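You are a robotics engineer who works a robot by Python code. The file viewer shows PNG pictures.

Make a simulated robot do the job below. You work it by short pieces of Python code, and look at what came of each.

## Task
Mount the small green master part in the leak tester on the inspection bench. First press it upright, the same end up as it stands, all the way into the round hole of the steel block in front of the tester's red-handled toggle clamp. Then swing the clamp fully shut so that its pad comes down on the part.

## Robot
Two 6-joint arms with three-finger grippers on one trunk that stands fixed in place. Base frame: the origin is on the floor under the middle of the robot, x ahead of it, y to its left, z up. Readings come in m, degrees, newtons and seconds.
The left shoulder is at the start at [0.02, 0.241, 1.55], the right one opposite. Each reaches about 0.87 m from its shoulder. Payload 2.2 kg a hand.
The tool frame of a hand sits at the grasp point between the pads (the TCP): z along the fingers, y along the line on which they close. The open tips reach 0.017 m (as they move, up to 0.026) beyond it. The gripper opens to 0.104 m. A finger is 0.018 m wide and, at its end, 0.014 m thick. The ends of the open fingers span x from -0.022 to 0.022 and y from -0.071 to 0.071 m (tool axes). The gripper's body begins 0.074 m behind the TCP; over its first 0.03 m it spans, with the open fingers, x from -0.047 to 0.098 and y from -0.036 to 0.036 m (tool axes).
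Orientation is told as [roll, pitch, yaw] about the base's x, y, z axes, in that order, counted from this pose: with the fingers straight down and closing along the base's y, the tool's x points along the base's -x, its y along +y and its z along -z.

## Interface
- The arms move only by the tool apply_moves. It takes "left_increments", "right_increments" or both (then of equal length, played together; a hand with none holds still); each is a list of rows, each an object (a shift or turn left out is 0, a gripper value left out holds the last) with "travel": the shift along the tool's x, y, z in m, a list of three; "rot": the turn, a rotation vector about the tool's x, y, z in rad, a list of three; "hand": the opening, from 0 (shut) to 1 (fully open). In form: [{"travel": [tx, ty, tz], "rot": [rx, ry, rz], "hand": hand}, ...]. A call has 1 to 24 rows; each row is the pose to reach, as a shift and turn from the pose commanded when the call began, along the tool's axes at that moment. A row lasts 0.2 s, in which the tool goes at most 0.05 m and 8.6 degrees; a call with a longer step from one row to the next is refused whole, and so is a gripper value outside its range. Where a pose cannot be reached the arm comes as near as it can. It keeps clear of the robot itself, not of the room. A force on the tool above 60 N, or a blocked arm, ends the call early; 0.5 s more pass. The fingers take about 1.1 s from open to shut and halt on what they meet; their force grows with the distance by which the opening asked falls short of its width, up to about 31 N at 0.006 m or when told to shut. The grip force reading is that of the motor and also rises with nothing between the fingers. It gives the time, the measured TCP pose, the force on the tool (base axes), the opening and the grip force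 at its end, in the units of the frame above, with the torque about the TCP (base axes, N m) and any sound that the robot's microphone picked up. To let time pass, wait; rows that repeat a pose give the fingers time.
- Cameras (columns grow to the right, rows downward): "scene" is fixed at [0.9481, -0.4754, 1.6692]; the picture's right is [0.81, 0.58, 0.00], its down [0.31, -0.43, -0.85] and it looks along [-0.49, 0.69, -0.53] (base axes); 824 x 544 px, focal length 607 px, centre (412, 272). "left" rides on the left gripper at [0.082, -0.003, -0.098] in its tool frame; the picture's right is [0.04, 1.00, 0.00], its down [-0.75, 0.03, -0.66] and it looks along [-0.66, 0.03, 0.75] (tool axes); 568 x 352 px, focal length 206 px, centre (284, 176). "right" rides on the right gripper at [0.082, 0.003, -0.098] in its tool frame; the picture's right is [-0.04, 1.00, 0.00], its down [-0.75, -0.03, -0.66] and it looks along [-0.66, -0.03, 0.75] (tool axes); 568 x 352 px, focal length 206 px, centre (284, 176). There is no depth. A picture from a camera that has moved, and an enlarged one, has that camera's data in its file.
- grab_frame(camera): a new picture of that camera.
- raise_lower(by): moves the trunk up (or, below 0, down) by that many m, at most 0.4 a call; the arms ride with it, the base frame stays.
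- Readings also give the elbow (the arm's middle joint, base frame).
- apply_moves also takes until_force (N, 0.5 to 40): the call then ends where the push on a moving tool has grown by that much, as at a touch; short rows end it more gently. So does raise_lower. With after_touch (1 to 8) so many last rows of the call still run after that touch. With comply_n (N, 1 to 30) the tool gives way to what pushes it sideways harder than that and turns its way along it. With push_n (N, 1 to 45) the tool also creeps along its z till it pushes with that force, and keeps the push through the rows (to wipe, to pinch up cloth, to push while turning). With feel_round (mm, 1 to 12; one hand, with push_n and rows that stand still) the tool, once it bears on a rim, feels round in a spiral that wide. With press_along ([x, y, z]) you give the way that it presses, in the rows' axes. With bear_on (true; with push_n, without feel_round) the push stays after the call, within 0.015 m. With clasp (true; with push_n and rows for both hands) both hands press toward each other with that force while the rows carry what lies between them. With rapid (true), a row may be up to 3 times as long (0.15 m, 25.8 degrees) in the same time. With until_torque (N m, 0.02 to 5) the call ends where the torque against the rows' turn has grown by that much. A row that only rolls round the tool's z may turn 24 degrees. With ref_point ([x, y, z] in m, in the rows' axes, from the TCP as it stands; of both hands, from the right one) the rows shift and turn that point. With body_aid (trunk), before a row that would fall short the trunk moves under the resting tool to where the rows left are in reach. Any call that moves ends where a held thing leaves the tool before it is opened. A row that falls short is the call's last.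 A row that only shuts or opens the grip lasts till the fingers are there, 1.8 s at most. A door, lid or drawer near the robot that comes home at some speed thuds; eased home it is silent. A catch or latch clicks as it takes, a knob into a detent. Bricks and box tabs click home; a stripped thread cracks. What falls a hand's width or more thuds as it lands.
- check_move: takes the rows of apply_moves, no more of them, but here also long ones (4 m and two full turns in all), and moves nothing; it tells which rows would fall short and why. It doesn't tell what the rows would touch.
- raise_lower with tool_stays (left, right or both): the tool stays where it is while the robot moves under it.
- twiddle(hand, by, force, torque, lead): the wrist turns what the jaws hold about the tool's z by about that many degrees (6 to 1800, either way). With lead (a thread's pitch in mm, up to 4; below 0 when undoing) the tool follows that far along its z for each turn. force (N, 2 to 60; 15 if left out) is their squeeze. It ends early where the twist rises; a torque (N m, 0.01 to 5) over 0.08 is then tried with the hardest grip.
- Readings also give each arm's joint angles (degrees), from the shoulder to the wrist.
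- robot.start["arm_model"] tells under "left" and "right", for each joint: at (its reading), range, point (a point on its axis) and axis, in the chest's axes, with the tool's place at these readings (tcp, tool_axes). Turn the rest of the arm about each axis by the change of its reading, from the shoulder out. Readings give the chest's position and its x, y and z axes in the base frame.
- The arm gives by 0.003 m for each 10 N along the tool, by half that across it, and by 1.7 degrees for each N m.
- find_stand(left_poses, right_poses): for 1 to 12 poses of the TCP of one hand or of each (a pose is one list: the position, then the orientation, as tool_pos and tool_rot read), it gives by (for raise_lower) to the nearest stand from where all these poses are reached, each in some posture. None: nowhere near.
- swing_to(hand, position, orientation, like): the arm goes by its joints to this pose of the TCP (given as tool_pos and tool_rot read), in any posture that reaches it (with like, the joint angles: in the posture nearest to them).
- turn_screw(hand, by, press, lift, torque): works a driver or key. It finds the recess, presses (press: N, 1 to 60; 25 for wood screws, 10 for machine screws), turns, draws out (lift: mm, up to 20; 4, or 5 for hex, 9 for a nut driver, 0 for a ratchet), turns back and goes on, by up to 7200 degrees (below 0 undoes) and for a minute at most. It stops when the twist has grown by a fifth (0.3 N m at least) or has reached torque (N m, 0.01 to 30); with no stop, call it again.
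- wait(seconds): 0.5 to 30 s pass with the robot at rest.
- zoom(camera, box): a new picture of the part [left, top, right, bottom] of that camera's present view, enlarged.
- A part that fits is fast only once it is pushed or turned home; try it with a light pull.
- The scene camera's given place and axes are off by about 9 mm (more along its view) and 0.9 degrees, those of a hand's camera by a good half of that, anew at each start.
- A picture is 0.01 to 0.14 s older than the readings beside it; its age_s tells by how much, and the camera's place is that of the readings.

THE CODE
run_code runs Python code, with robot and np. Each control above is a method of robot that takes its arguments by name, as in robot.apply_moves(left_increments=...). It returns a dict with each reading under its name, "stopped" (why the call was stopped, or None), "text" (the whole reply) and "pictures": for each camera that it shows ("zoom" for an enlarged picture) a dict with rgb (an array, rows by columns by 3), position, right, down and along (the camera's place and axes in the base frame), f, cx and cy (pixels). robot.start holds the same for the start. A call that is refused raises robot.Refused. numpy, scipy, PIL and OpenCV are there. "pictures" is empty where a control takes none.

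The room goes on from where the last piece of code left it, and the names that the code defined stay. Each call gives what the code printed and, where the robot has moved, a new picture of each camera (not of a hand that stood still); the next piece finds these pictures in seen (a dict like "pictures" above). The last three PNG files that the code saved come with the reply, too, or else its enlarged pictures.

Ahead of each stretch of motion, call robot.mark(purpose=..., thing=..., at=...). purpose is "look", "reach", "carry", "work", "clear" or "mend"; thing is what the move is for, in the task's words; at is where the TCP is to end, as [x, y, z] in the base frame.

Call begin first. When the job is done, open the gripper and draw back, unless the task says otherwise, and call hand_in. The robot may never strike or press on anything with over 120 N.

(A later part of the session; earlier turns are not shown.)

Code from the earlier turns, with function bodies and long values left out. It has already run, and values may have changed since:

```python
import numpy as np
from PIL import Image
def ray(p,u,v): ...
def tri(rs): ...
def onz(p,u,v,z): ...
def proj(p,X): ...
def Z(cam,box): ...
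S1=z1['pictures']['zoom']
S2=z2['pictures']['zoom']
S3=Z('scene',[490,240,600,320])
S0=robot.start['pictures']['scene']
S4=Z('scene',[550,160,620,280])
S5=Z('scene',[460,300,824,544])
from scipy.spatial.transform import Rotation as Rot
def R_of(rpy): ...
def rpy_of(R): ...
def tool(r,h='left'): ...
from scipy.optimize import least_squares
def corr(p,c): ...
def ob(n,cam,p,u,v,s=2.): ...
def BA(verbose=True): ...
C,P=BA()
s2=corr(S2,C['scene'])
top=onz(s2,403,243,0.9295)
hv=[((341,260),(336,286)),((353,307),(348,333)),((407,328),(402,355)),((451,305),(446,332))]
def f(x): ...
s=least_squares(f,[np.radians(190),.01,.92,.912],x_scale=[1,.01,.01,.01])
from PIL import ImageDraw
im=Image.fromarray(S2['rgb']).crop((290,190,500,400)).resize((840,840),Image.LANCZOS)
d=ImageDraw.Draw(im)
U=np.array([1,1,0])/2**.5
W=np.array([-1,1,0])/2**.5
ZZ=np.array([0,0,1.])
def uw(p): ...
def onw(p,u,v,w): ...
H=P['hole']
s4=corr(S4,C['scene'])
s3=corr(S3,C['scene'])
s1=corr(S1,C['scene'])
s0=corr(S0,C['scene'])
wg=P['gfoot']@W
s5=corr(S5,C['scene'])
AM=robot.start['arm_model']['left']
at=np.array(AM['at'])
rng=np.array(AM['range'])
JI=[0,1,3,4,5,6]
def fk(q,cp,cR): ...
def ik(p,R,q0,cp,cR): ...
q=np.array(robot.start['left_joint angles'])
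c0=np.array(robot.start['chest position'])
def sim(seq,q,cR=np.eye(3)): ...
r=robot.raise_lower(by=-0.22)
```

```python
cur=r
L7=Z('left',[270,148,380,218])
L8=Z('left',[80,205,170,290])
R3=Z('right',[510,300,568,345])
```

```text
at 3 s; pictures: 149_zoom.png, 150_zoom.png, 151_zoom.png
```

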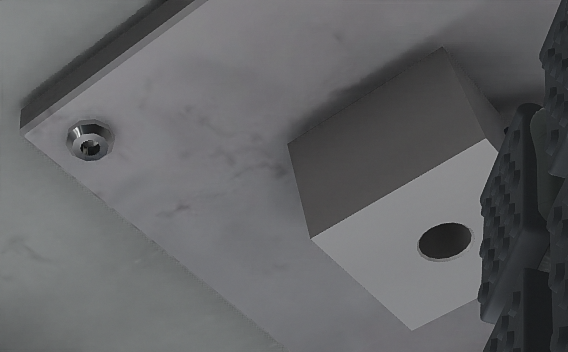

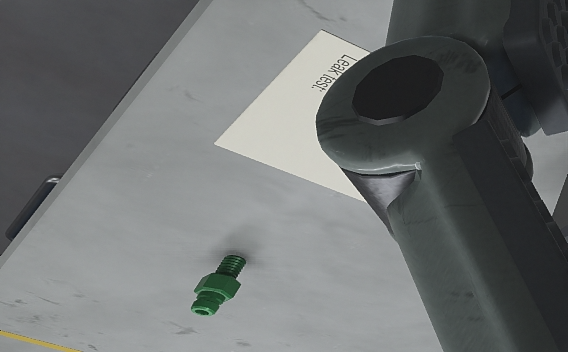

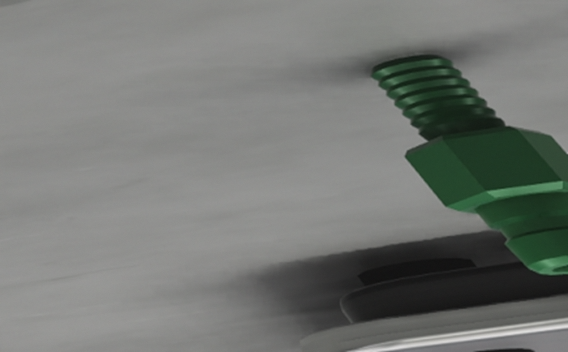

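```python
ob('hole','left',L7,445,241.5,1.5);ob('b4','left',L7,310,238,1.5);ob('b1','left',L7,485,137,1.5);ob('b3','left',L7,412,331,1.5);ob('screw','left',L7,90,147,2)
ob('ptop','left',L8,203,311,1.5);ob('pa4','left',L8,214,144,1.5);ob('pa1','left',L8,322,29,1.5)
C,P=BA()
from scipy.spatial.transform import Slerp
from scipy.interpolate import PchipInterpolator
CMD=list(tool(cur))
def path(wps,n,start=None,ease=True,ts=None):
    p0,R0_=start or CMD
    ps=np.array([p0]+[w[0] for w in wps]);Rs=Rot.from_matrix([R0_]+[w[1] for w in wps])
    if ts is None:
        d=np.r_[0,np.cumsum([max(np.linalg.norm(ps[i+1]-ps[i]),(Rs[i].inv()*Rs[i+1]).magnitude()/3) for i in range(len(wps))])];d/=d[-1]
    else: d=np.array(ts)
    t=np.arange(1,n+1)/n
    if ease: t=.5*t+.5*(3*t**2-2*t**3)
    t=np.clip(t,0,1)
    return list(zip(PchipInterpolator(d,ps)(t),Slerp(d,Rs)(t).as_matrix()))
def rows(poses,hand=None,start=None):
    p0,R0_=start or CMD;out=[]
    for i,(p,R) in enumerate(poses):
        o={'travel':(R0_.T@(p-p0)).tolist(),'rot':Rot.from_matrix(R0_.T@R).as_rotvec().tolist()}
        if hand is not None:
            h=hand if np.isscalar(hand) else hand[i]
            if h is not None:o['hand']=float(h)
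        out.append(o)
    return out
def show(r): print('\n'.join(l for l in r['text'].split('\n') if not l.startswith('right_')))
def go(poses,hand=None,**k):
    global cur
    cur=robot.apply_moves(left_increments=rows(poses,hand),**k);show(cur)
    CMD[:]=tool(cur)
    print('aim',poses[-1][0],rpy_of(poses[-1][1]));return cur
def chk(poses): print(robot.check_move(left_increments=rows(poses))['text'])
def xyz(u,w,z): return U*u+W*w+ZZ*z
ps=path([(xyz(.585,-.13,1.05),R_of([0,-16,3])),(np.array([.66,.125,1.02]),R_of([0,-29,7]))],15)
chk(ps)
sim([(np.array(cur['chest position']),p,rpy_of(R)) for p,R in ps],cur['left_joint angles'],np.array(cur['chest axes']))
```

```text
cost 10.911264112625085 142 [0.0598 0.0163]
scene [ 0.0016 -0.0018  0.0076] [ 0.7078 -0.2338 -0.1702] [0.0033 0.0035 0.0033] [0.1779 0.1592 0.1703]
left [-0.0008 -0.003   0.0037] [ 0.4367  0.1896 -0.1712] [0.0006 0.0011 0.0017] [0.1179 0.1335 0.1217]
right [-0.0014 -0.0018 -0.0008] [-0.0963  0.2702 -0.1399] [0.0026 0.0025 0.0034] [0.2425 0.2381 0.2333]
T [0.9308 0.2434 0.9168] [0.0022 0.002  0.0023] [[0.3, 1.0], [-0.7, -0.1], [0.9, -0.2]]
b1 [0.427  0.6179 0.9475] [0.0011 0.0009 0.0019] [[0.6, -0.1], [-1.0, -0.6], [0.6, 0.4]]
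b2 [0.4624 0.6535 0.9475] [0.0012 0.0011 0.0019] [[-0.8, -0.7], [0.0, 0.5]]
b3 [0.4975 0.6179 0.9476] [0.0012 0.0009 0.0019] [[0.9, 0.1], [0.2, -0.5], [-0.3, -0.1]]
b4 [0.462  0.5824 0.9476] [0.0011 0.0008 0.0019] [[-0.1, 0.1], [0.3, 0.9], [-0.2, -0.9]]
btn [0.3941 0.7289 0.9906] [0.0014 0.0018 0.0028] [[-2.1, 1.2], [0.4, 0.6]]
gfoot [0.655  0.4419 1.0373] [0.0015 0.0015 0.002 ] [[0.1, -0.1], [-0.1, -0.1]]
hole [0.4623 0.6177 0.9475] [0.0012 0.0009 0.0019] [[-0.2, 0.4], [0.4, -0.7], [-0.2, 0.7]]
lcd1 [0.8618 0.295  0.915 ] [0.0019 0.0018 0.0021] [[-0.3, 0.5], [1.8, 0.2], [-0.1, -0.2]]
lcd2 [0.9213 0.2693 0.9149] [0.0021 0.0019 0.0021] [[0.4, -0.1], [-1.0, -1.8], [0.1, -0.1]]
lcd3 [0.9037 0.2528 0.9148] [0.0021 0.0018 0.0021] [[-0.3, -0.2], [-0.2, 0.7], [0.0, 1.1]]
pa1 [0.5685 0.2612 0.8986] [0.0014 0.001  0.0019] [[0.0, 0.3], [0.4, -1.4], [0.0, 0.6]]
pa2 [0.6223 0.3151 0.8986] [0.0015 0.0013 0.0019] [[-0.3, -0.2], [-0.0, 0.9]]
pa3 [0.7125 0.2245 0.8986] [0.0016 0.0015 0.0019] [[0.1, -0.0], [-0.1, -0.1]]
pa4 [0.6588 0.1715 0.8986] [0.0015 0.0013 0.0019] [[-0.2, 0.2], [0.1, -0.0], [-0.3, -0.0], [0.3, 0.2]]
ptop [0.7803 0.1242 0.9273] [0.0017 0.0015 0.002 ] [[0.0, -0.7], [-1.1, -0.6], [0.3, 0.6]]
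screw [0.462  0.5257 0.9144] [0.0012 0.0008 0.0019] [[0.7, -0.4], [0.0, -0.1], [-0.5, -0.4]]
left hand would fall short: row 6, 7, 8, 9, 10, 11, 12, 13, 14, 15 (row 6: joint 2 at its end (1 is at the shoulder); short by 0.021 m and 1.0 degrees; the last pose is in reach with the trunk moved by -0.2 m; with body_aid the robot looks for a place from which the rows are in reach)
1.33 [0.368 0.504 1.045] [-0. -1.  0.] [ -0.  73.   0. 108.  74. -95.  18.] 0.0 elbow uw [0.44 0.36 1.23] wrist [0.62 0.1  1.26]
1.33 [0.384 0.483 1.046] [-0. -2.  1.] [   6.   65.    0.  109.   67. -102.   18.] 0.0 elbow uw [0.44 0.34 1.19] wrist [0.61 0.08 1.26]
1.33 [0.402 0.459 1.048] [-0. -4.  1.] [  11.   56.    0.  110.   60. -109.   19.] 0.0 elbow uw [0.44 0.31 1.15] wrist [0.6  0.05 1.26]
1.33 [0.423 0.431 1.049] [-0. -7.  1.] [  16.   47.    0.  111.   52. -114.   18.] 0.0 elbow uw [0.43 0.26 1.12] wrist [0.59 0.02 1.26]
1.33 [0.445 0.401 1.05 ] [ 0. -9.  2.] [  18.   40.    0.  112.   44. -115.   17.] 0.005 elbow uw [0.42 0.23 1.09] wrist [ 0.57 -0.    1.26]
1.33 [0.469 0.369 1.05 ] [  0. -12.   2.] [  21.   32.    0.  112.   36. -115.   15.] 0.0104 elbow uw [0.41 0.19 1.07] wrist [ 0.56 -0.03  1.25]
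1.33 [0.494 0.337 1.05 ] [  0. -15.   3.] [  23.   23.    0.  110.   26. -115.   11.] 0.012 elbow uw [0.39 0.14 1.05] wrist [ 0.55 -0.06  1.25]
1.33 [0.519 0.304 1.05 ] [  0. -17.   3.] [  26.   13.    0.  107.   14. -115.    7.] 0.0081 elbow uw [0.37 0.08 1.05] wrist [ 0.53 -0.11  1.25]
1.33 [0.544 0.271 1.048] [  0. -19.   4.] [  30.    5.    0.  103.    4. -114.    4.] 0.0 elbow uw [0.35 0.03 1.05] wrist [ 0.52 -0.15  1.25]
1.33 [0.569 0.24  1.044] [  0. -21.   5.] [  31.   -1.    0.   99.   -3. -110.    3.] 0.0 elbow uw [0.33 0.   1.06] wrist [ 0.51 -0.18  1.24]
1.33 [0.592 0.211 1.039] [  0. -23.   5.] [  33.   -6.    0.   94.   -9. -104.    4.] 0.0 elbow uw [ 0.31 -0.02  1.06] wrist [ 0.5  -0.22  1.23]
1.33 [0.613 0.184 1.034] [  0. -25.   6.] [ 34. -10.   0.  89. -13. -99.   5.] 0.0 elbow uw [ 0.3  -0.04  1.07] wrist [ 0.49 -0.25  1.23]
1.33 [0.632 0.16  1.028] [  0. -27.   6.] [ 36. -13.   0.  83. -16. -94.   7.] 0.0 elbow uw [ 0.29 -0.06  1.08] wrist [ 0.49 -0.27  1.22]
1.33 [0.648 0.14  1.024] [  0. -28.   7.] [ 38. -15.   0.  78. -18. -90.   9.] 0.0 elbow uw [ 0.29 -0.07  1.09] wrist [ 0.48 -0.3   1.21]
1.33 [0.66  0.125 1.02 ] [  0. -29.   7.] [ 39. -16.   0.  74. -19. -86.  11.] 0.0 elbow uw [ 0.29 -0.08  1.1 ] wrist [ 0.47 -0.31  1.21]
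at 3 s; pictures: scene
```

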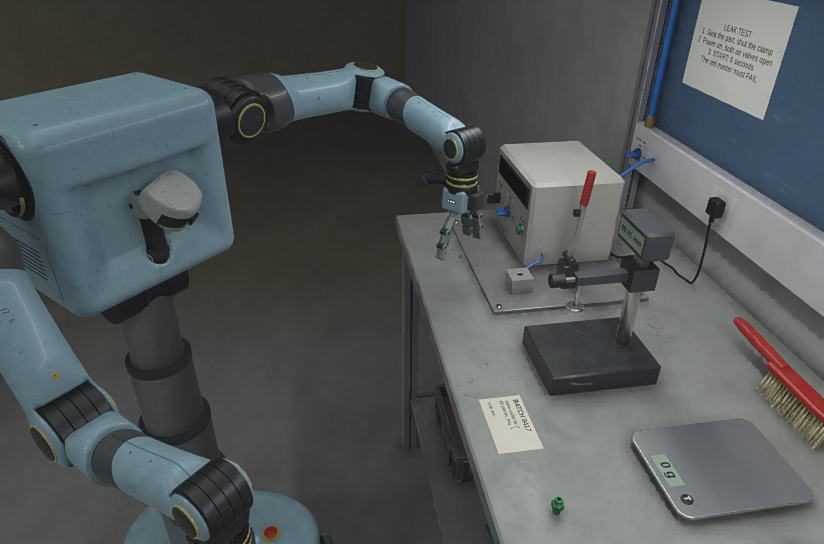

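```python
def simp(ps,dz=0,q=None): return sim([(np.array(cur['chest position'])+[0,0,dz],p,rpy_of(R)) for p,R in ps],cur['left_joint angles'] if q is None else q,np.array(cur['chest axes']))
ps=path([(xyz(.615,-.08,1.015),R_of([0,-22,3])),(np.array([.69,.115,0.995]),R_of([0,-28,7]))],16,ts=[0,.46,1])
chk(ps);q=simp(ps)
for dz in(-.1,-.2,-.25,-.3): q=simp(ps[-1:],dz,q)
for dz in(-.15,-.2,-.25,-.3):
  for th in(-25,-28): simp([(np.array([.774,.123,.937]),R_of([0,th,7]))],dz,q)
```

```text
every row is in reach
1.33 [0.366 0.511 1.041] [-0. -1.  0.] [ -4.  77.   0. 107.  77. -90.  17.] 0.0 elbow uw [0.44 0.37 1.25] wrist [0.62 0.11 1.25]
1.33 [0.379 0.5   1.037] [-0. -3.  1.] [  0.  71.   0. 108.  71. -93.  18.] 0.0 elbow uw [0.44 0.36 1.22] wrist [0.61 0.09 1.25]
1.33 [0.394 0.485 1.034] [-0. -6.  1.] [  4.  65.   0. 109.  66. -96.  18.] 0.0 elbow uw [0.44 0.34 1.19] wrist [0.61 0.08 1.24]
1.33 [0.412 0.466 1.029] [ 0. -9.  1.] [  7.  58.   0. 110.  59. -99.  18.] 0.0 elbow uw [0.43 0.32 1.16] wrist [0.6  0.06 1.24]
1.33 [0.433 0.444 1.025] [  0. -13.   2.] [  10.   51.    0.  111.   52. -101.   18.] 0.0 elbow uw [0.43 0.29 1.12] wrist [0.59 0.04 1.23]
1.33 [0.455 0.42  1.021] [  0. -16.   2.] [  12.   43.    0.  111.   43. -102.   16.] 0.0 elbow uw [0.41 0.26 1.09] wrist [0.57 0.02 1.22]
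1.33 [0.479 0.392 1.017] [  0. -20.   3.] [  15.   35.    0.  111.   34. -103.   14.] 0.0 elbow uw [0.4  0.22 1.07] wrist [ 0.56 -0.01  1.22]
1.33 [0.505 0.363 1.013] [  0. -22.   3.] [  18.   26.    0.  109.   25. -103.   11.] 0.0 elbow uw [0.38 0.17 1.05] wrist [ 0.55 -0.05  1.21]
1.33 [0.531 0.331 1.01 ] [  0. -23.   4.] [  21.   17.    0.  105.   16. -104.    8.] 0.0 elbow uw [0.37 0.12 1.04] wrist [ 0.55 -0.09  1.2 ]
1.33 [0.558 0.297 1.006] [  0. -24.   4.] [  24.    9.    0.  101.    7. -102.    5.] 0.0 elbow uw [0.35 0.07 1.04] wrist [ 0.54 -0.13  1.2 ]
1.33 [0.584 0.262 1.004] [  0. -25.   5.] [ 28.   2.   0.  95.  -0. -99.   4.] 0.0 elbow uw [0.33 0.03 1.05] wrist [ 0.53 -0.17  1.2 ]
1.33 [0.61  0.227 1.001] [  0. -26.   5.] [ 31.  -4.   0.  89.  -6. -95.   5.] 0.0 elbow uw [ 0.32 -0.01  1.06] wrist [ 0.52 -0.21  1.19]
1.33 [0.634 0.194 0.999] [  0. -26.   6.] [ 34.  -8.   0.  82. -11. -91.   6.] 0.0 elbow uw [ 0.31 -0.04  1.07] wrist [ 0.51 -0.25  1.19]
1.33 [0.656 0.163 0.997] [  0. -27.   6.] [ 38. -11.   0.  74. -14. -87.   9.] 0.0 elbow uw [ 0.31 -0.06  1.09] wrist [ 0.5  -0.29  1.19]
1.33 [0.675 0.136 0.996] [  0. -28.   7.] [ 41. -14.   0.  67. -16. -83.  12.] 0.0 elbow uw [ 0.31 -0.08  1.11] wrist [ 0.5  -0.32  1.18]
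1.33 [0.69  0.115 0.995] [ -0. -28.   7.] [ 45. -15.   0.  60. -18. -79.  15.] 0.0 elbow uw [ 0.31 -0.09  1.12] wrist [ 0.49 -0.35  1.18]
1.23 [0.69  0.115 0.995] [ -0. -28.   7.] [ 51. -16.   0.  66. -18. -92.  13.] 0.0 elbow uw [ 0.32 -0.11  1.05] wrist [ 0.49 -0.35  1.18]
1.13 [0.69  0.115 0.995] [ -0. -28.   7.] [  61.  -16.    0.   66.  -17. -102.   12.] 0.0 elbow uw [ 0.34 -0.13  1.01] wrist [ 0.49 -0.35  1.18]
1.08 [0.69  0.115 0.995] [ -0. -28.   7.] [  68.  -16.    0.   64.  -16. -106.   12.] 0.0 elbow uw [ 0.35 -0.14  0.99] wrist [ 0.49 -0.35  1.18]
1.03 [0.69  0.115 0.995] [ -0. -28.   7.] [  75.  -15.    0.   60.  -14. -108.   13.] 0.0 elbow uw [ 0.36 -0.14  0.98] wrist [ 0.49 -0.35  1.18]
1.18 [0.774 0.123 0.937] [ -0. -25.   7.] [ 79. -11.   0.  11. -10. -65.  19.] 0.0091 elbow uw [ 0.38 -0.13  1.15] wrist [ 0.56 -0.39  1.13]
1.18 [0.774 0.123 0.937] [ -0. -28.   7.] [ 79. -11.   0.  11. -11. -63.  20.] 0.0026 elbow uw [ 0.38 -0.13  1.15] wrist [ 0.55 -0.4   1.12]
1.13 [0.774 0.123 0.937] [ -0. -25.   7.] [ 84. -11.   0.  11.  -9. -70.  19.] 0.0075 elbow uw [ 0.38 -0.13  1.13] wrist [ 0.56 -0.4   1.13]
1.13 [0.774 0.123 0.937] [ -0. -28.   7.] [ 83. -11.   0.  11. -10. -68.  20.] 0.0007 elbow uw [ 0.38 -0.13  1.13] wrist [ 0.56 -0.4   1.12]
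1.08 [0.774 0.123 0.937] [ -0. -25.   7.] [ 88. -11.   0.  11.  -8. -74.  18.] 0.0086 elbow uw [ 0.38 -0.13  1.1 ] wrist [ 0.56 -0.4   1.13]
1.08 [0.774 0.123 0.937] [ -0. -28.   7.] [ 88. -11.   0.  11.  -9. -72.  19.] 0.0017 elbow uw [ 0.38 -0.13  1.1 ] wrist [ 0.55 -0.4   1.12]
1.03 [0.774 0.123 0.937] [ -0. -25.   7.] [ 92. -11.   0.  11.  -7. -77.  18.] 0.0122 elbow uw [ 0.38 -0.13  1.08] wrist [ 0.55 -0.39  1.12]
1.03 [0.774 0.123 0.937] [ -0. -28.   7.] [ 92. -11.   0.  11.  -8. -76.  18.] 0.0052 elbow uw [ 0.38 -0.13  1.08] wrist [ 0.55 -0.39  1.12]
at 3 s; pictures: scene
```

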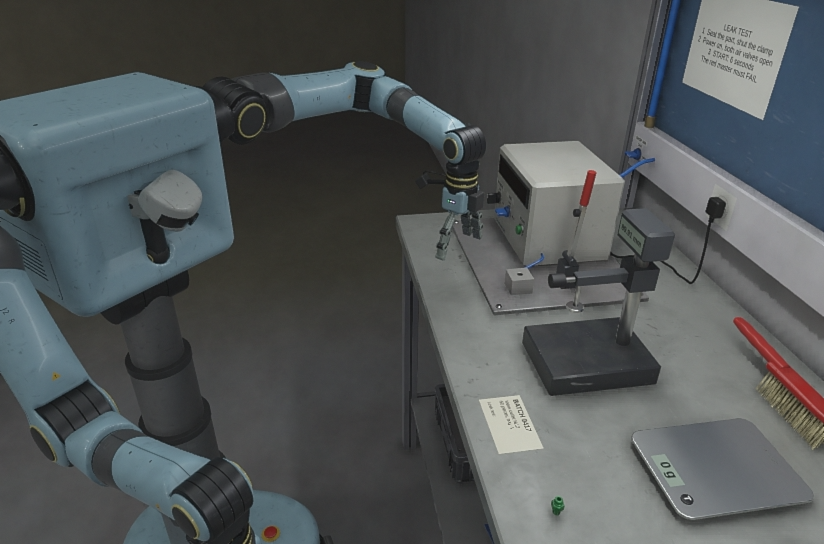

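```python
robot.mark(purpose='reach',thing='green master part',at=[0.773,0.122,0.938])
go(ps,hand=list(np.linspace(1,.38,16)))
for th in (-26,-28,-30,-32,-35):
    print(th,robot.find_stand(left_poses=[[.774,.123,.937,0,th,7]])['by'])
```

```text
time_s: 6.9
left_tool_pos: [0.6871, 0.1134, 0.9939]
left_tool_rot: [0.5, -27.9, 6.5]
left_contact_force: [0.2, 0.9, 0.8]
left_wrist_torque: [-0.02, -0.01, -0.01]
left_gripper_width: 0.0402
left_grip_force: 0.0
left_joint angles: [46.2, -15.5, 0.0, 60.5, -18.6, -79.7, 14.1]
left_elbow: [0.2801, 0.1532, 1.1195]
left joints allow a turn about the tool's z of: [180.0, -150.0]
trunk travel left (down, up): [-0.522, 0.22]
chest position: [0.005, 0.0006, 1.3311]
chest axes: [[0.9999, 0.0, -0.015], [0.0, 1.0, -0.0002], [0.015, 0.0002, 0.9999]]
aim [0.69  0.115 0.995] [ -0. -28.   7.]
-26 None
-28 -0.3
-30 -0.3
-32 -0.3
-35 -0.3
at 7 s; pictures: scene, left
```

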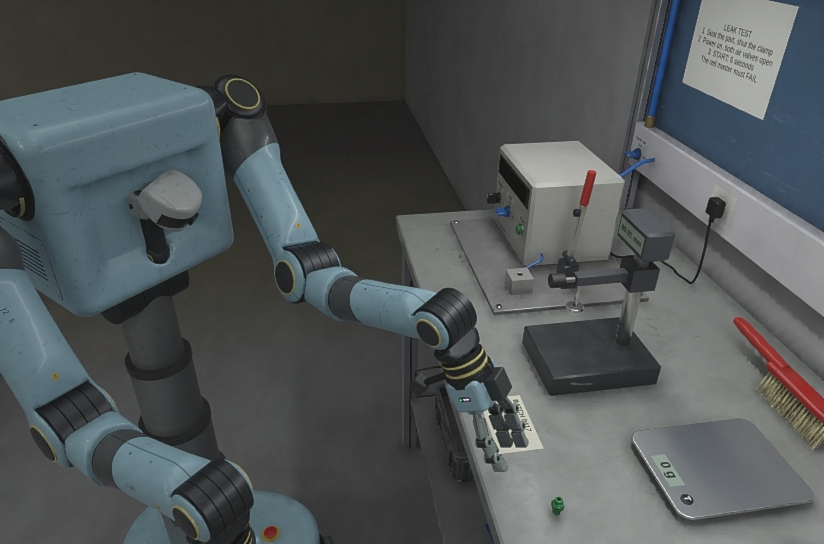

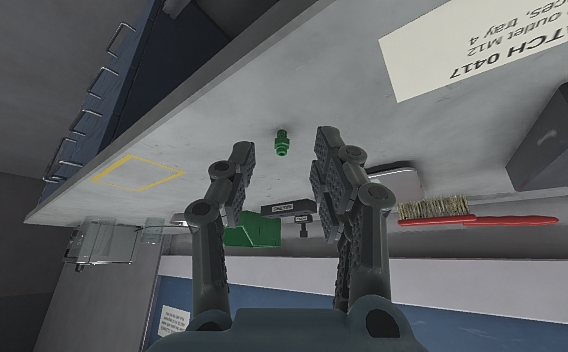

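```python
L9=Z('left',[225,110,345,185]);T9=tool(cur)
L10=Z('left',[350,20,470,115])
S8=Z('scene',[450,385,580,525])
```

```text
at 7 s; pictures: 163_zoom.png, 164_zoom.png, 165_zoom.png
```

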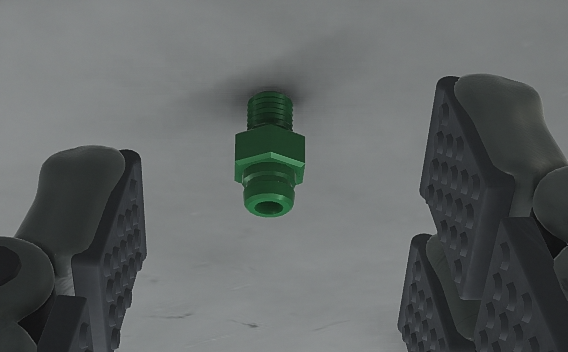

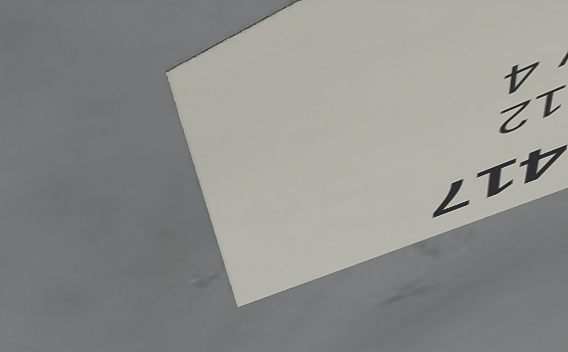

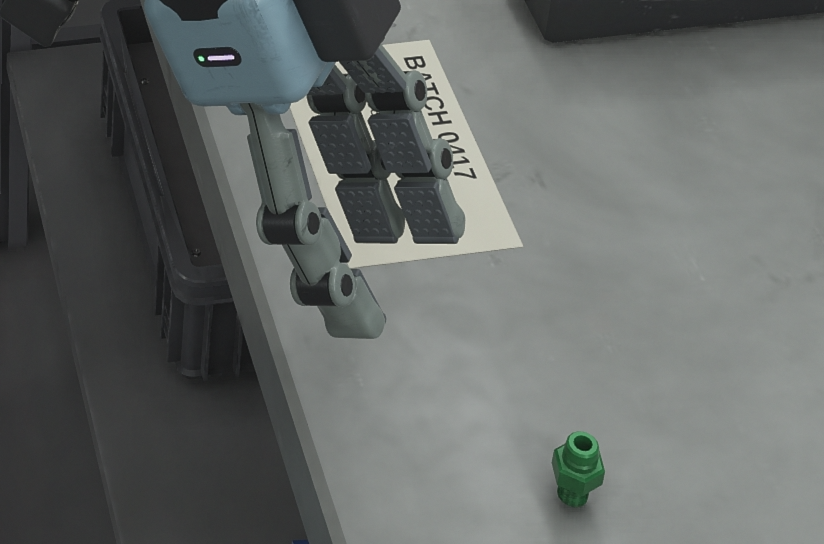

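```python
ob('ptop','left',L9,268.5,207,1.5);ob('pa4','left',L10,166,72,2);ob('pa3','left',L10,238,306,2)
for n,a,b in [('f1',(438,77),(356,242)),('f2',(419,191),(395,242)),('f3',(412,233),(414,243)),('f4',(397,327),(454,243)),('f5',(486,186),(334,182)),('f6',(460,299),(372,182))]:
    ob(n,'left',L9,*a,3);ob(n,'scene',S8,*b,2)
C,P=BA()
for n in ['f1','f2','f3','f4','f5','f6']: print(n,T9[1].T@(P[n]-T9[0]))
def ontool(p,T,u,v,ax,val):
    o,d=ray(p,u,v);o=T[1].T@(o-T[0]);d=T[1].T@d;return o+d*(val-o[ax])/d[ax]
l9=corr(L9,C['left'])
for uv,x in(((140,150),.009),((147,256),-.009),((101,264),.009),((438,77),.022),((419,191),.004),((397,327),-.022),((486,186),.022)): print(ontool(l9,T9,*uv,0,x))
```

```text
cost 15.08182051637299 172 [0.0599 0.0165]
scene [ 0.0007 -0.001   0.0094] [ 0.7409 -0.1986 -0.2229] [0.003  0.0029 0.0029] [0.1627 0.1513 0.1442]
left [-0.0006 -0.0031  0.0037] [ 0.4328  0.1404 -0.1719] [0.0005 0.001  0.0013] [0.0905 0.0903 0.0875]
right [-0.0022 -0.0014 -0.0026] [-0.0595  0.2578 -0.1851] [0.0024 0.0022 0.0032] [0.2241 0.2259 0.2285]
T [0.9299 0.2432 0.9176] [0.002  0.0014 0.0017] [[0.3, 1.0], [-0.7, 0.0], [0.9, -0.2]]
b1 [0.4268 0.6177 0.9477] [0.001  0.0008 0.0017] [[0.6, -0.1], [-0.9, -0.8], [0.5, 0.5]]
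b2 [0.4622 0.6532 0.9477] [0.0012 0.001  0.0018] [[-0.7, -0.4], [0.1, 0.5]]
b3 [0.4971 0.6176 0.9478] [0.0012 0.0008 0.0017] [[0.8, 0.2], [0.3, -0.6], [-0.4, 0.0]]
b4 [0.4617 0.5822 0.9478] [0.0011 0.0007 0.0017] [[-0.1, 0.1], [0.4, 0.8], [-0.3, -0.8]]
btn [0.394  0.7284 0.9909] [0.0013 0.0018 0.0028] [[-2.0, 1.2], [0.4, 0.5]]
f1 [0.6771 0.1321 0.9612] [0.0013 0.0007 0.0014] [[0.1, 0.0], [-0.1, 0.1]]
f2 [0.6925 0.1337 0.97  ] [0.0014 0.0007 0.0014] [[-0.3, -0.3], [0.2, -0.4]]
f3 [0.6998 0.1346 0.9732] [0.0014 0.0007 0.0013] [[-0.2, -0.2], [0.1, -0.2]]
f4 [0.7151 0.1361 0.9824] [0.0014 0.0007 0.0013] [[-1.1, -1.0], [0.8, -1.5]]
f5 [0.6646 0.1327 0.9846] [0.0013 0.0007 0.0013] [[1.1, 1.0], [-1.2, 2.2]]
f6 [0.6796 0.1343 0.9922] [0.0013 0.0007 0.0013] [[1.3, 1.2], [-1.1, 2.4]]
gfoot [0.6545 0.4416 1.0375] [0.0014 0.0014 0.0017] [[0.3, -0.2], [-0.2, -0.3]]
hole [0.462  0.6175 0.9478] [0.0011 0.0008 0.0017] [[-0.2, 0.5], [0.5, -0.8], [-0.3, 0.9]]
lcd1 [0.861  0.2948 0.9157] [0.0017 0.0013 0.0016] [[-0.3, 0.4], [1.8, 0.2], [-0.2, -0.2]]
lcd2 [0.9205 0.2691 0.9156] [0.0019 0.0013 0.0016] [[0.4, -0.1], [-1.0, -1.8], [0.1, -0.2]]
lcd3 [0.9029 0.2525 0.9155] [0.0018 0.0013 0.0016] [[-0.3, -0.2], [-0.2, 0.8], [-0.0, 1.0]]
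pa1 [0.5682 0.261  0.8989] [0.0013 0.0008 0.0015] [[-0.1, 0.3], [0.7, -1.4], [-0.1, 0.7]]
pa2 [0.6219 0.315  0.8989] [0.0014 0.001  0.0015] [[-0.3, -0.1], [0.1, 0.9]]
pa3 [0.7117 0.2251 0.8988] [0.0013 0.001  0.0015] [[0.0, -0.6], [0.3, -0.4], [-1.1, 0.4]]
pa4 [0.6582 0.1717 0.899 ] [0.0012 0.0007 0.0015] [[-0.4, -0.1], [0.0, -0.0], [0.5, -0.4], [0.7, 0.1], [-0.6, -0.1]]
ptop [0.7799 0.1239 0.9282] [0.0015 0.0007 0.0013] [[0.5, -0.9], [-1.4, 0.1], [-0.5, 1.5], [0.3, -1.1]]
screw [0.4617 0.5255 0.9146] [0.0011 0.0007 0.0018] [[0.6, -0.3], [0.2, -0.1], [-0.6, -0.3]]
f1 [0.0222 0.0195 0.0254]
f2 [0.0044 0.0193 0.0249]
f3 [-0.0035  0.0194  0.0255]
f4 [-0.0215  0.0192  0.0246]
f5 [ 0.0222  0.0217 -0.001 ]
f6 [ 0.0053  0.0217 -0.0007]
[ 0.009  -0.0209  0.0257]
[-0.009  -0.0206  0.0246]
[ 0.009  -0.0227 -0.0007]
[0.022  0.0196 0.0258]
[0.004  0.0195 0.0255]
[-0.022   0.0194  0.0249]
[ 0.022   0.0217 -0.0005]
at 7 s; pictures: none, as the robot has not moved
```

```python
robot.mark(purpose='reach',thing='green master part',at=[0.772,0.123,0.937])
cur=robot.raise_lower(by=-0.3,tool_stays='left');print(cur['text']);CMD[:]=tool(cur)
```

```text
time_s: 11.1
left_tool_pos: [0.6884, 0.1151, 0.9943]
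left_tool_rot: [0.4, -27.9, 6.6]
left_contact_force: [0.6, -0.3, 0.0]
left_wrist_torque: [-0.03, 0.01, -0.01]
left_gripper_width: 0.0402
left_grip_force: 0.0
left_joint angles: [72.4, -17.9, 0.0, 75.0, -19.2, -112.3, 9.3]
left_elbow: [0.3636, 0.1347, 0.959]
left hand out of reach, approached as far as the arm can: row 1
right_tool_pos: [0.5155, -0.2406, 0.6447]
right_tool_rot: [0.0, 0.0, 0.0]
right_contact_force: [-0.4, -0.6, 0.6]
right_wrist_torque: [0.0, 0.03, -0.03]
right_gripper_width: 0.1039
right_grip_force: 0.0
right_joint angles: [29.5, 0.0, 0.0, 90.8, 0.0, -112.1, 0.0]
right_elbow: [0.2105, -0.2395, 0.7646]
trunk travel left (down, up): [-0.27, 0.472]
chest position: [0.0379, 0.0002, 1.0781]
chest axes: [[0.9896, 0.0, -0.1436], [0.0, 1.0, 0.0001], [0.1436, -0.0001, 0.9896]]
at 11 s; pictures: scene, right
```

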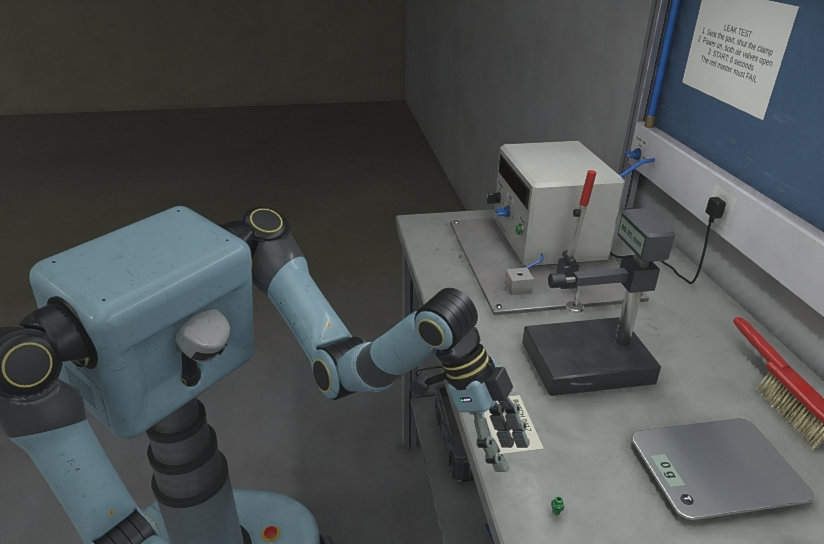

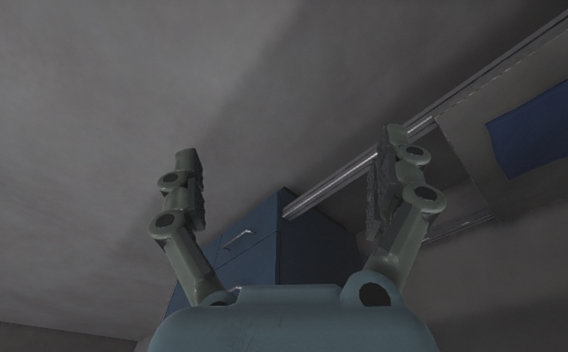

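```python
def simp(ps,dz=0,q=None): return sim([(np.array(cur['chest position'])+[0,0,dz],p,rpy_of(R)) for p,R in ps],cur['left_joint angles'] if q is None else q,np.array(cur['chest axes']).T)
print(fk(cur['left_joint angles'],np.array(cur['chest position']),np.array(cur['chest axes']).T)[0])
HX=np.array([.7799,.1239,.915])
for th in(-12,-15,-18,-20,-22,-24,-26,-28):
    R=R_of([0,th,7]);g=HX-R@[0.001,0,.023]
    print(th,end=' ');chk([(g,R)]);simp([(g,R)])
```

```text
[0.6883 0.1141 0.9953]
-12 left hand would fall short: row 1 (row 1: the arm is stretched; short by 0.02 m and 3.0 degrees; no clear posture reaches the last pose from here; it does with the tool turned by [4.0, -30.0, 0.0] degrees about the base axes; with body_aid the robot looks for a place from which the rows are in reach)
1.08 [0.776 0.123 0.938] [  0. -12.   7.] [ 99. -10.   0.  11.  -3. -86.  17.] 0.0185 elbow uw [ 0.41 -0.15  1.11] wrist [ 0.59 -0.41  1.14]
-15 left hand would fall short: row 1 (row 1: the arm is stretched; short by 0.012 m and 1.0 degrees; no clear posture reaches the last pose from here; it does with the tool turned by [4.0, -30.0, 0.0] degrees about the base axes; with body_aid the robot looks for a place from which the rows are in reach)
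1.08 [0.775 0.123 0.937] [  0. -15.   7.] [ 99. -11.   0.  11.  -4. -85.  17.] 0.0105 elbow uw [ 0.4  -0.15  1.11] wrist [ 0.58 -0.41  1.14]
-18 every row is in reach
1.08 [0.774 0.123 0.937] [ -0. -18.   7.] [ 99. -11.   0.  11.  -5. -83.  18.] 0.0026 elbow uw [ 0.4  -0.15  1.11] wrist [ 0.58 -0.42  1.14]
-20 every row is in reach
1.08 [0.773 0.123 0.937] [  0. -20.   7.] [ 92. -11.   0.  23.  -7. -88.  17.] 0.0 elbow uw [ 0.4  -0.16  1.07] wrist [ 0.58 -0.41  1.14]
-22 every row is in reach
1.08 [0.772 0.123 0.937] [  0. -22.   7.] [ 88. -12.   0.  32.  -9. -91.  16.] 0.0 elbow uw [ 0.4  -0.16  1.04] wrist [ 0.57 -0.41  1.13]
-24 every row is in reach
1.08 [0.772 0.123 0.936] [  0. -24.   7.] [ 85. -12.   0.  38. -10. -92.  16.] 0.0 elbow uw [ 0.4  -0.16  1.03] wrist [ 0.56 -0.41  1.13]
-26 every row is in reach
1.08 [0.771 0.123 0.936] [  0. -26.   7.] [ 82. -13.   0.  43. -11. -92.  15.] 0.0 elbow uw [ 0.39 -0.16  1.01] wrist [ 0.56 -0.4   1.13]
-28 every row is in reach
1.08 [0.77  0.123 0.936] [ -0. -28.   7.] [ 80. -13.   0.  47. -13. -92.  15.] 0.0 elbow uw [ 0.39 -0.16  1.  ] wrist [ 0.55 -0.4   1.12]
at 11 s; pictures: scene
```

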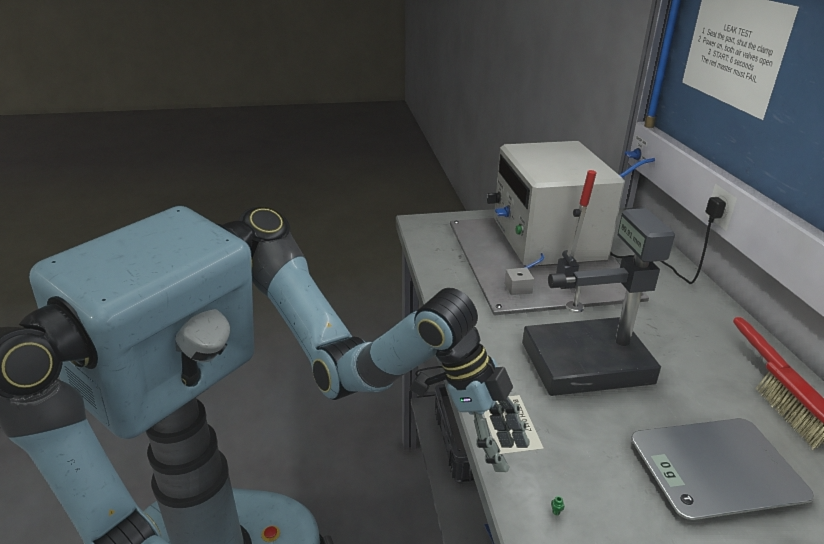

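```python
TH=-21
RG=R_of([0,TH,7]);G=HX-RG@[0,0,.0235]
robot.mark(purpose='reach',thing='green master part',at=G.tolist())
ps=path([(G-RG@[0,0,.04]+[-.012,-.001,0],R_of([0,-23,7])),(G-RG@[0,0,.014],RG)],7)
chk(ps)
go(ps,hand=list(np.linspace(.38,.32,7)))
L11=Z('left',[225,110,345,185]);T11=tool(cur)
S9=Z('scene',[505,450,600,530])
```

```text
every row is in reach
time_s: 13.0
left_tool_pos: [0.7663, 0.1227, 0.9505]
left_tool_rot: [-0.3, -20.9, 7.5]
left_contact_force: [0.6, 0.8, -0.4]
left_wrist_torque: [0.0, -0.01, -0.01]
left_gripper_width: 0.0337
left_grip_force: 0.2
left_joint angles: [88.7, -11.8, 0.0, 32.6, -8.4, -93.3, 16.7]
left_elbow: [0.3937, 0.1712, 1.0502]
left joints allow a turn about the tool's z of: [180.0, -150.0]
trunk travel left (down, up): [-0.27, 0.472]
chest position: [0.0377, 0.0002, 1.0782]
chest axes: [[0.9897, 0.0, -0.1433], [0.0, 1.0, 0.0001], [0.1433, -0.0001, 0.9897]]
aim [0.7666 0.1223 0.95  ] [  0. -21.   7.]
at 13 s; pictures: scene, left, 179_zoom.png, 180_zoom.png
```

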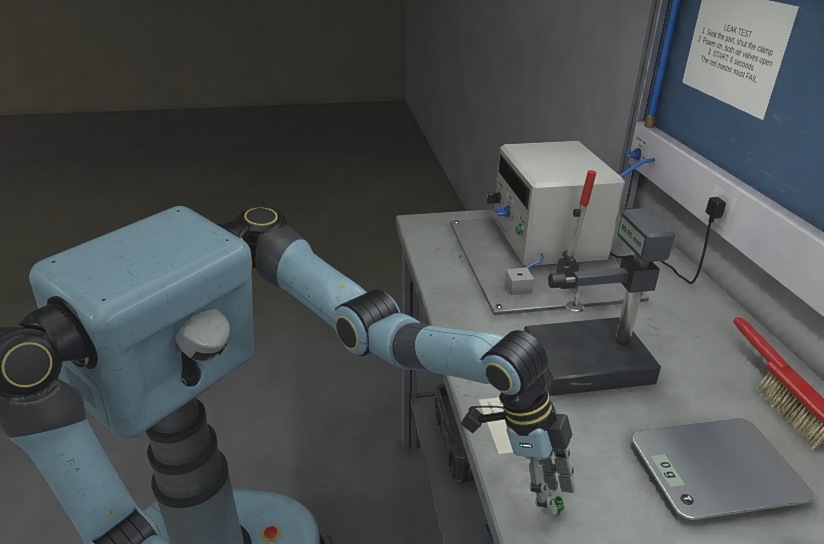

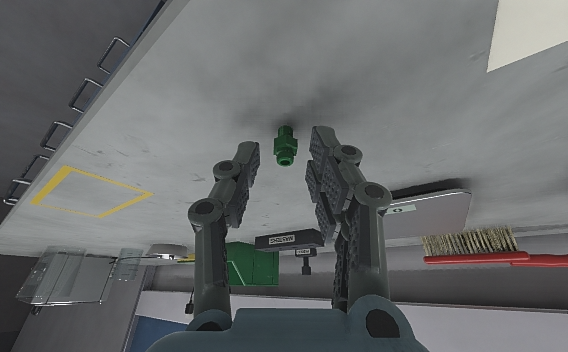

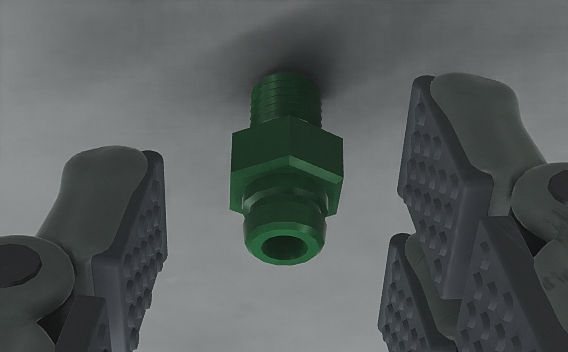

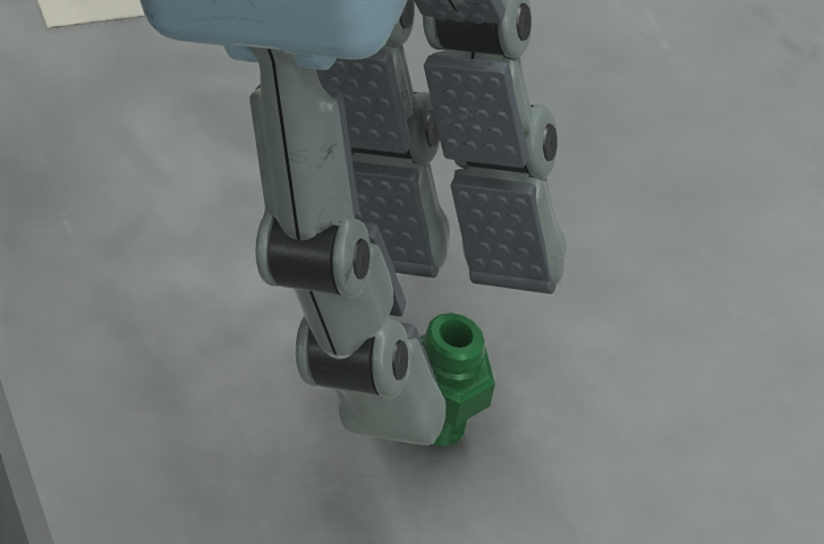

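```python
ob('ptop','left',L11,284.5,246.5,1.5)
for n,a,b in [('g2',(397,192),(435,277)),('g3',(391,233),(472,285)),('g4',(377,327),(552,294))]:
    ob(n,'left',L11,*a,3);ob(n,'scene',S9,*b,3)
C,P=BA(False);print(C)
for n in ['g2','g3','g4','ptop']: print(n,P[n],T11[1].T@(P[n]-T11[0]))
print(P['pa3'],P['hole'])
def part_lines(top,Rp):
    L=[]
    for z,r in((0,.005),(-.001,.006),(-.030,.0055)):
        L.append([top+Rp@[r*np.cos(a),r*np.sin(a),z] for a in np.linspace(0,2*np.pi,30)])
    for z in(-.0104,-.0176):
        L.append([top+Rp@[.0098*np.cos(a),.0098*np.sin(a),z] for a in np.arange(7)*np.pi/3])
    return L
def overlay(p,cam,L,name,k=2):
    im=Image.fromarray(p['rgb']);im=im.resize((im.width*k,im.height*k),Image.LANCZOS);d=ImageDraw.Draw(im);pc=corr(p,C[cam])
    for l in L: d.line([tuple(proj(pc,x)*k) for x in l],fill='red')
    im.save(name)
overlay(L11,'left',part_lines(P['ptop'],Rot.from_euler('z',7,degrees=True).as_matrix()),'a.png')
```

```text
{'scene': array([ 0.0008, -0.0003,  0.0101,  0.0143, -0.0038, -0.0024]), 'left': array([-0.0005, -0.0027,  0.003 ,  0.0083,  0.0012, -0.0026]), 'right': array([-0.0023, -0.0014, -0.0033,  0.0003,  0.0044, -0.0022])}
g2 [0.7682 0.1378 0.9242] [0.0057 0.0149 0.0258]
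g3 [0.776  0.139  0.9262] [-0.0023  0.015   0.0269]
g4 [0.7925 0.1409 0.9335] [-0.0204  0.0147  0.0259]
ptop [0.7789 0.1234 0.9288] [-0.004  -0.0008  0.0248]
[0.7109 0.2246 0.8997] [0.4615 0.6171 0.9487]
at 13 s; pictures: a.png
```

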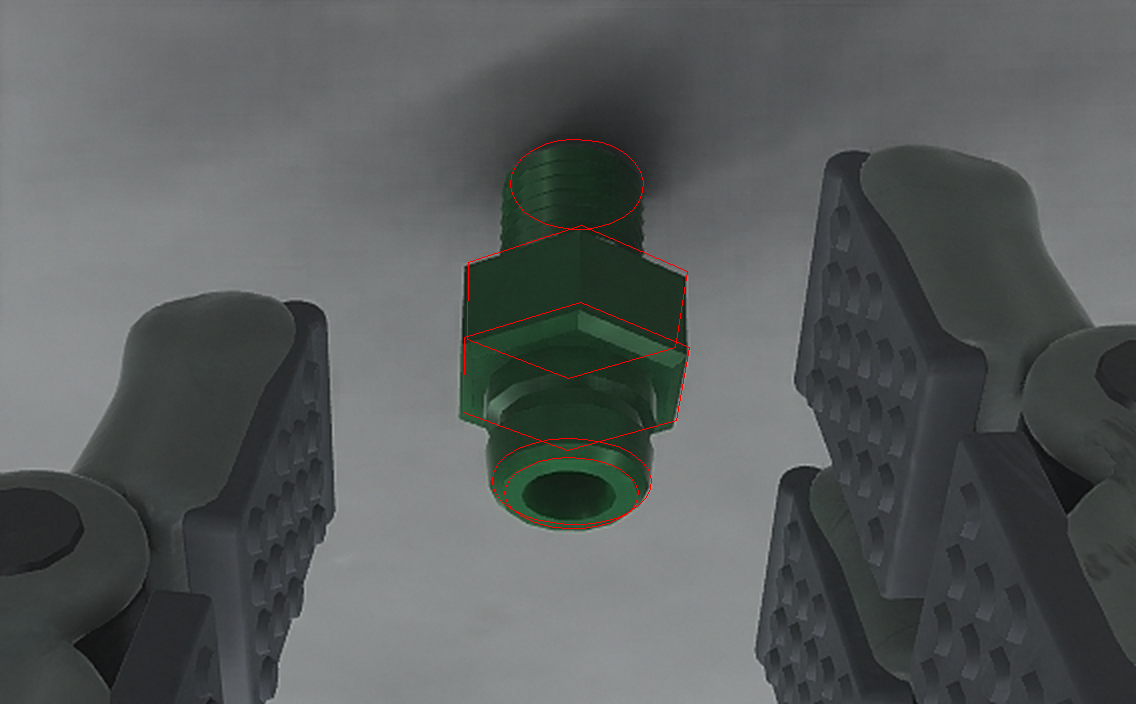

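```python
p0,R0_=CMD
tgt=p0+R0_@[-.0003,-.0003,.014]
robot.mark(purpose='reach',thing='green master part',at=tgt.tolist())
ps=path([(tgt,R0_)],4)+[(tgt,R0_)]
go(ps,hand=[None,.28,.24,None,.115])
L12=Z('left',[225,110,345,185]);T12=tool(cur)
S10=Z('scene',[505,450,600,530])
```

```text
time_s: 15.1
left_tool_pos: [0.7721, 0.1221, 0.9356]
left_tool_rot: [-0.2, -20.9, 7.5]
left_contact_force: [0.3, 0.5, 1.2]
left_wrist_torque: [-0.02, -0.01, 0.01]
left_gripper_width: 0.018
left_grip_force: 30.5
left_joint angles: [89.5, -11.6, 0.0, 28.5, -8.2, -90.0, 17.2]
left_elbow: [0.3928, 0.1719, 1.0577]
left joints allow a turn about the tool's z of: [190.0, -150.0]
trunk travel left (down, up): [-0.27, 0.472]
chest position: [0.0377, 0.0002, 1.0782]
chest axes: [[0.9897, 0.0001, -0.1433], [0.0, 1.0, 0.0001], [0.1433, -0.0001, 0.9897]]
aim [0.7716 0.123  0.9375] [ -0.3 -20.9   7.5]
at 15 s; pictures: scene, left, 183_zoom.png, 184_zoom.png
```

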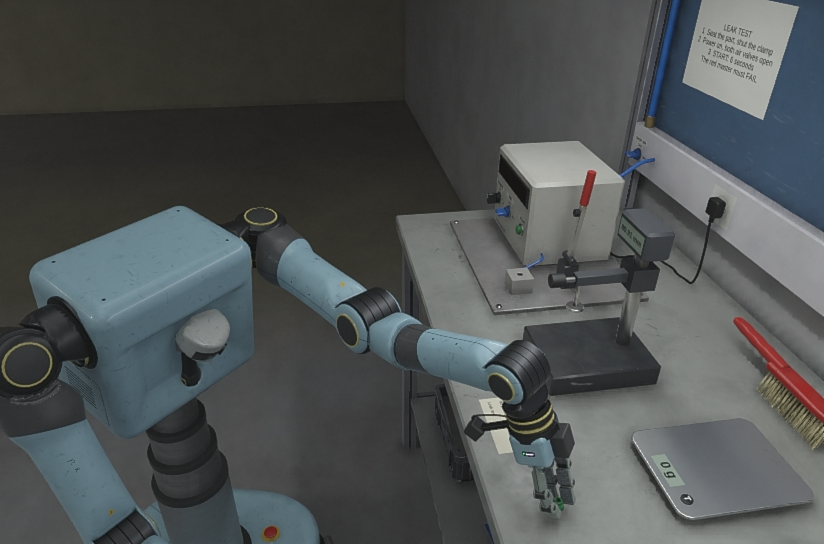

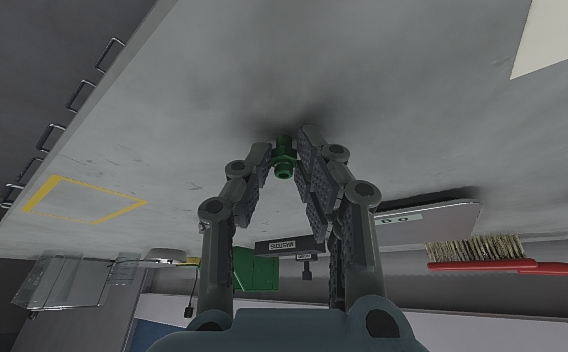

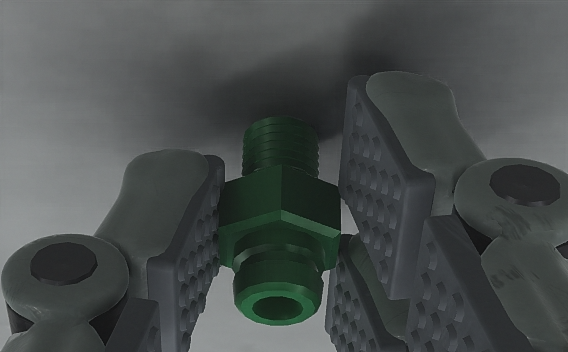

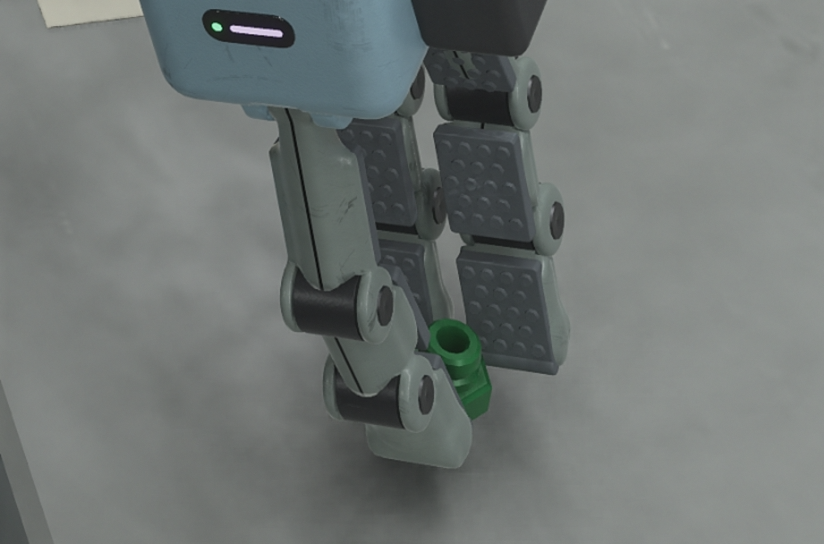

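```python
def hexv(k,z): return np.array([.0098*np.cos(k*np.pi/3),.0098*np.sin(k*np.pi/3),z])
ZT,ZB=-.0104,-.0176
def fitpart(obs,x0):
    def f(x):
        R=Rot.from_rotvec(x[3:]).as_matrix();r=[]
        for p,cam,m,uv,s in obs: r+=list((proj(corr(p,C[cam]),x[:3]+R@m)-uv)/s)
        return r
    s=least_squares(f,x0,x_scale=[.01]*3+[1]*3);print(np.round(s.fun,1))
    return s.x[:3],Rot.from_rotvec(s.x[3:]).as_matrix()
O=np.zeros(3)
def lobs(p,top,nb,nt,lb,lt,rb,rt,stem=None):
    o=[(p,'left',O,top,1),(p,'left',hexv(3,ZB),nb,1),(p,'left',hexv(3,ZT),nt,1),(p,'left',hexv(4,ZB),lb,2),(p,'left',hexv(4,ZT),lt,2),(p,'left',hexv(2,ZB),rb,2),(p,'left',hexv(2,ZT),rt,2)]
    if stem:o.append((p,'left',np.array([-.0055,0,-.030]),stem,1))
    return o
t0,Rp0=fitpart(lobs(L11,(284.5,246.5),(290,115),(289,154),(232,133),(230,171),(343,138),(343,177),(287,71))+[(S9,'scene',O,(455,333),2)],[*P['ptop'],0,0,.12]);print('before',t0,Rp0[:,2])
t1,Rp1=fitpart(lobs(L12,(277,307),(281,163),(280,208),(222,183),(219,228),(339,186),(341,232),(282,116))+[(S10,'scene',O,(453,339),2)],[*P['ptop'],0,0,.12])
print('now',t1,Rp1[:,2],'tool',T12[1].T@(t1-T12[0]),T12[1].T@Rp1)
overlay(L12,'left',part_lines(t1,Rp1),'a.png');overlay(S10,'scene',part_lines(t1,Rp1),'b.png')
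```

```text
[-0.1  2.3 -0.5 -0.7  0.5 -1.1 -0.  -0.3  0.3 -0.3 -0.7 -0.1 -0.1 -0.7
  0.4  0.2  0.5  0.3]
before [0.7791 0.1232 0.929 ] [-0.0016  0.0129  0.9999]
[-0.1  2.2  0.1  0.8  0.1 -1.8 -0.5  0.2 -0.3 -1.5  0.3  0.5 -0.4 -1.7
  0.1 -0.3  1.5 -0.7]
now [0.7796 0.1217 0.9297] [-0.0166 -0.0065  0.9998] tool [-0.0048 -0.0014  0.0082] [[-0.9402  0.0139 -0.3405]
 [ 0.0175  0.9998 -0.0075]
 [ 0.3403 -0.013  -0.9402]]
at 15 s; pictures: a.png, b.png
```

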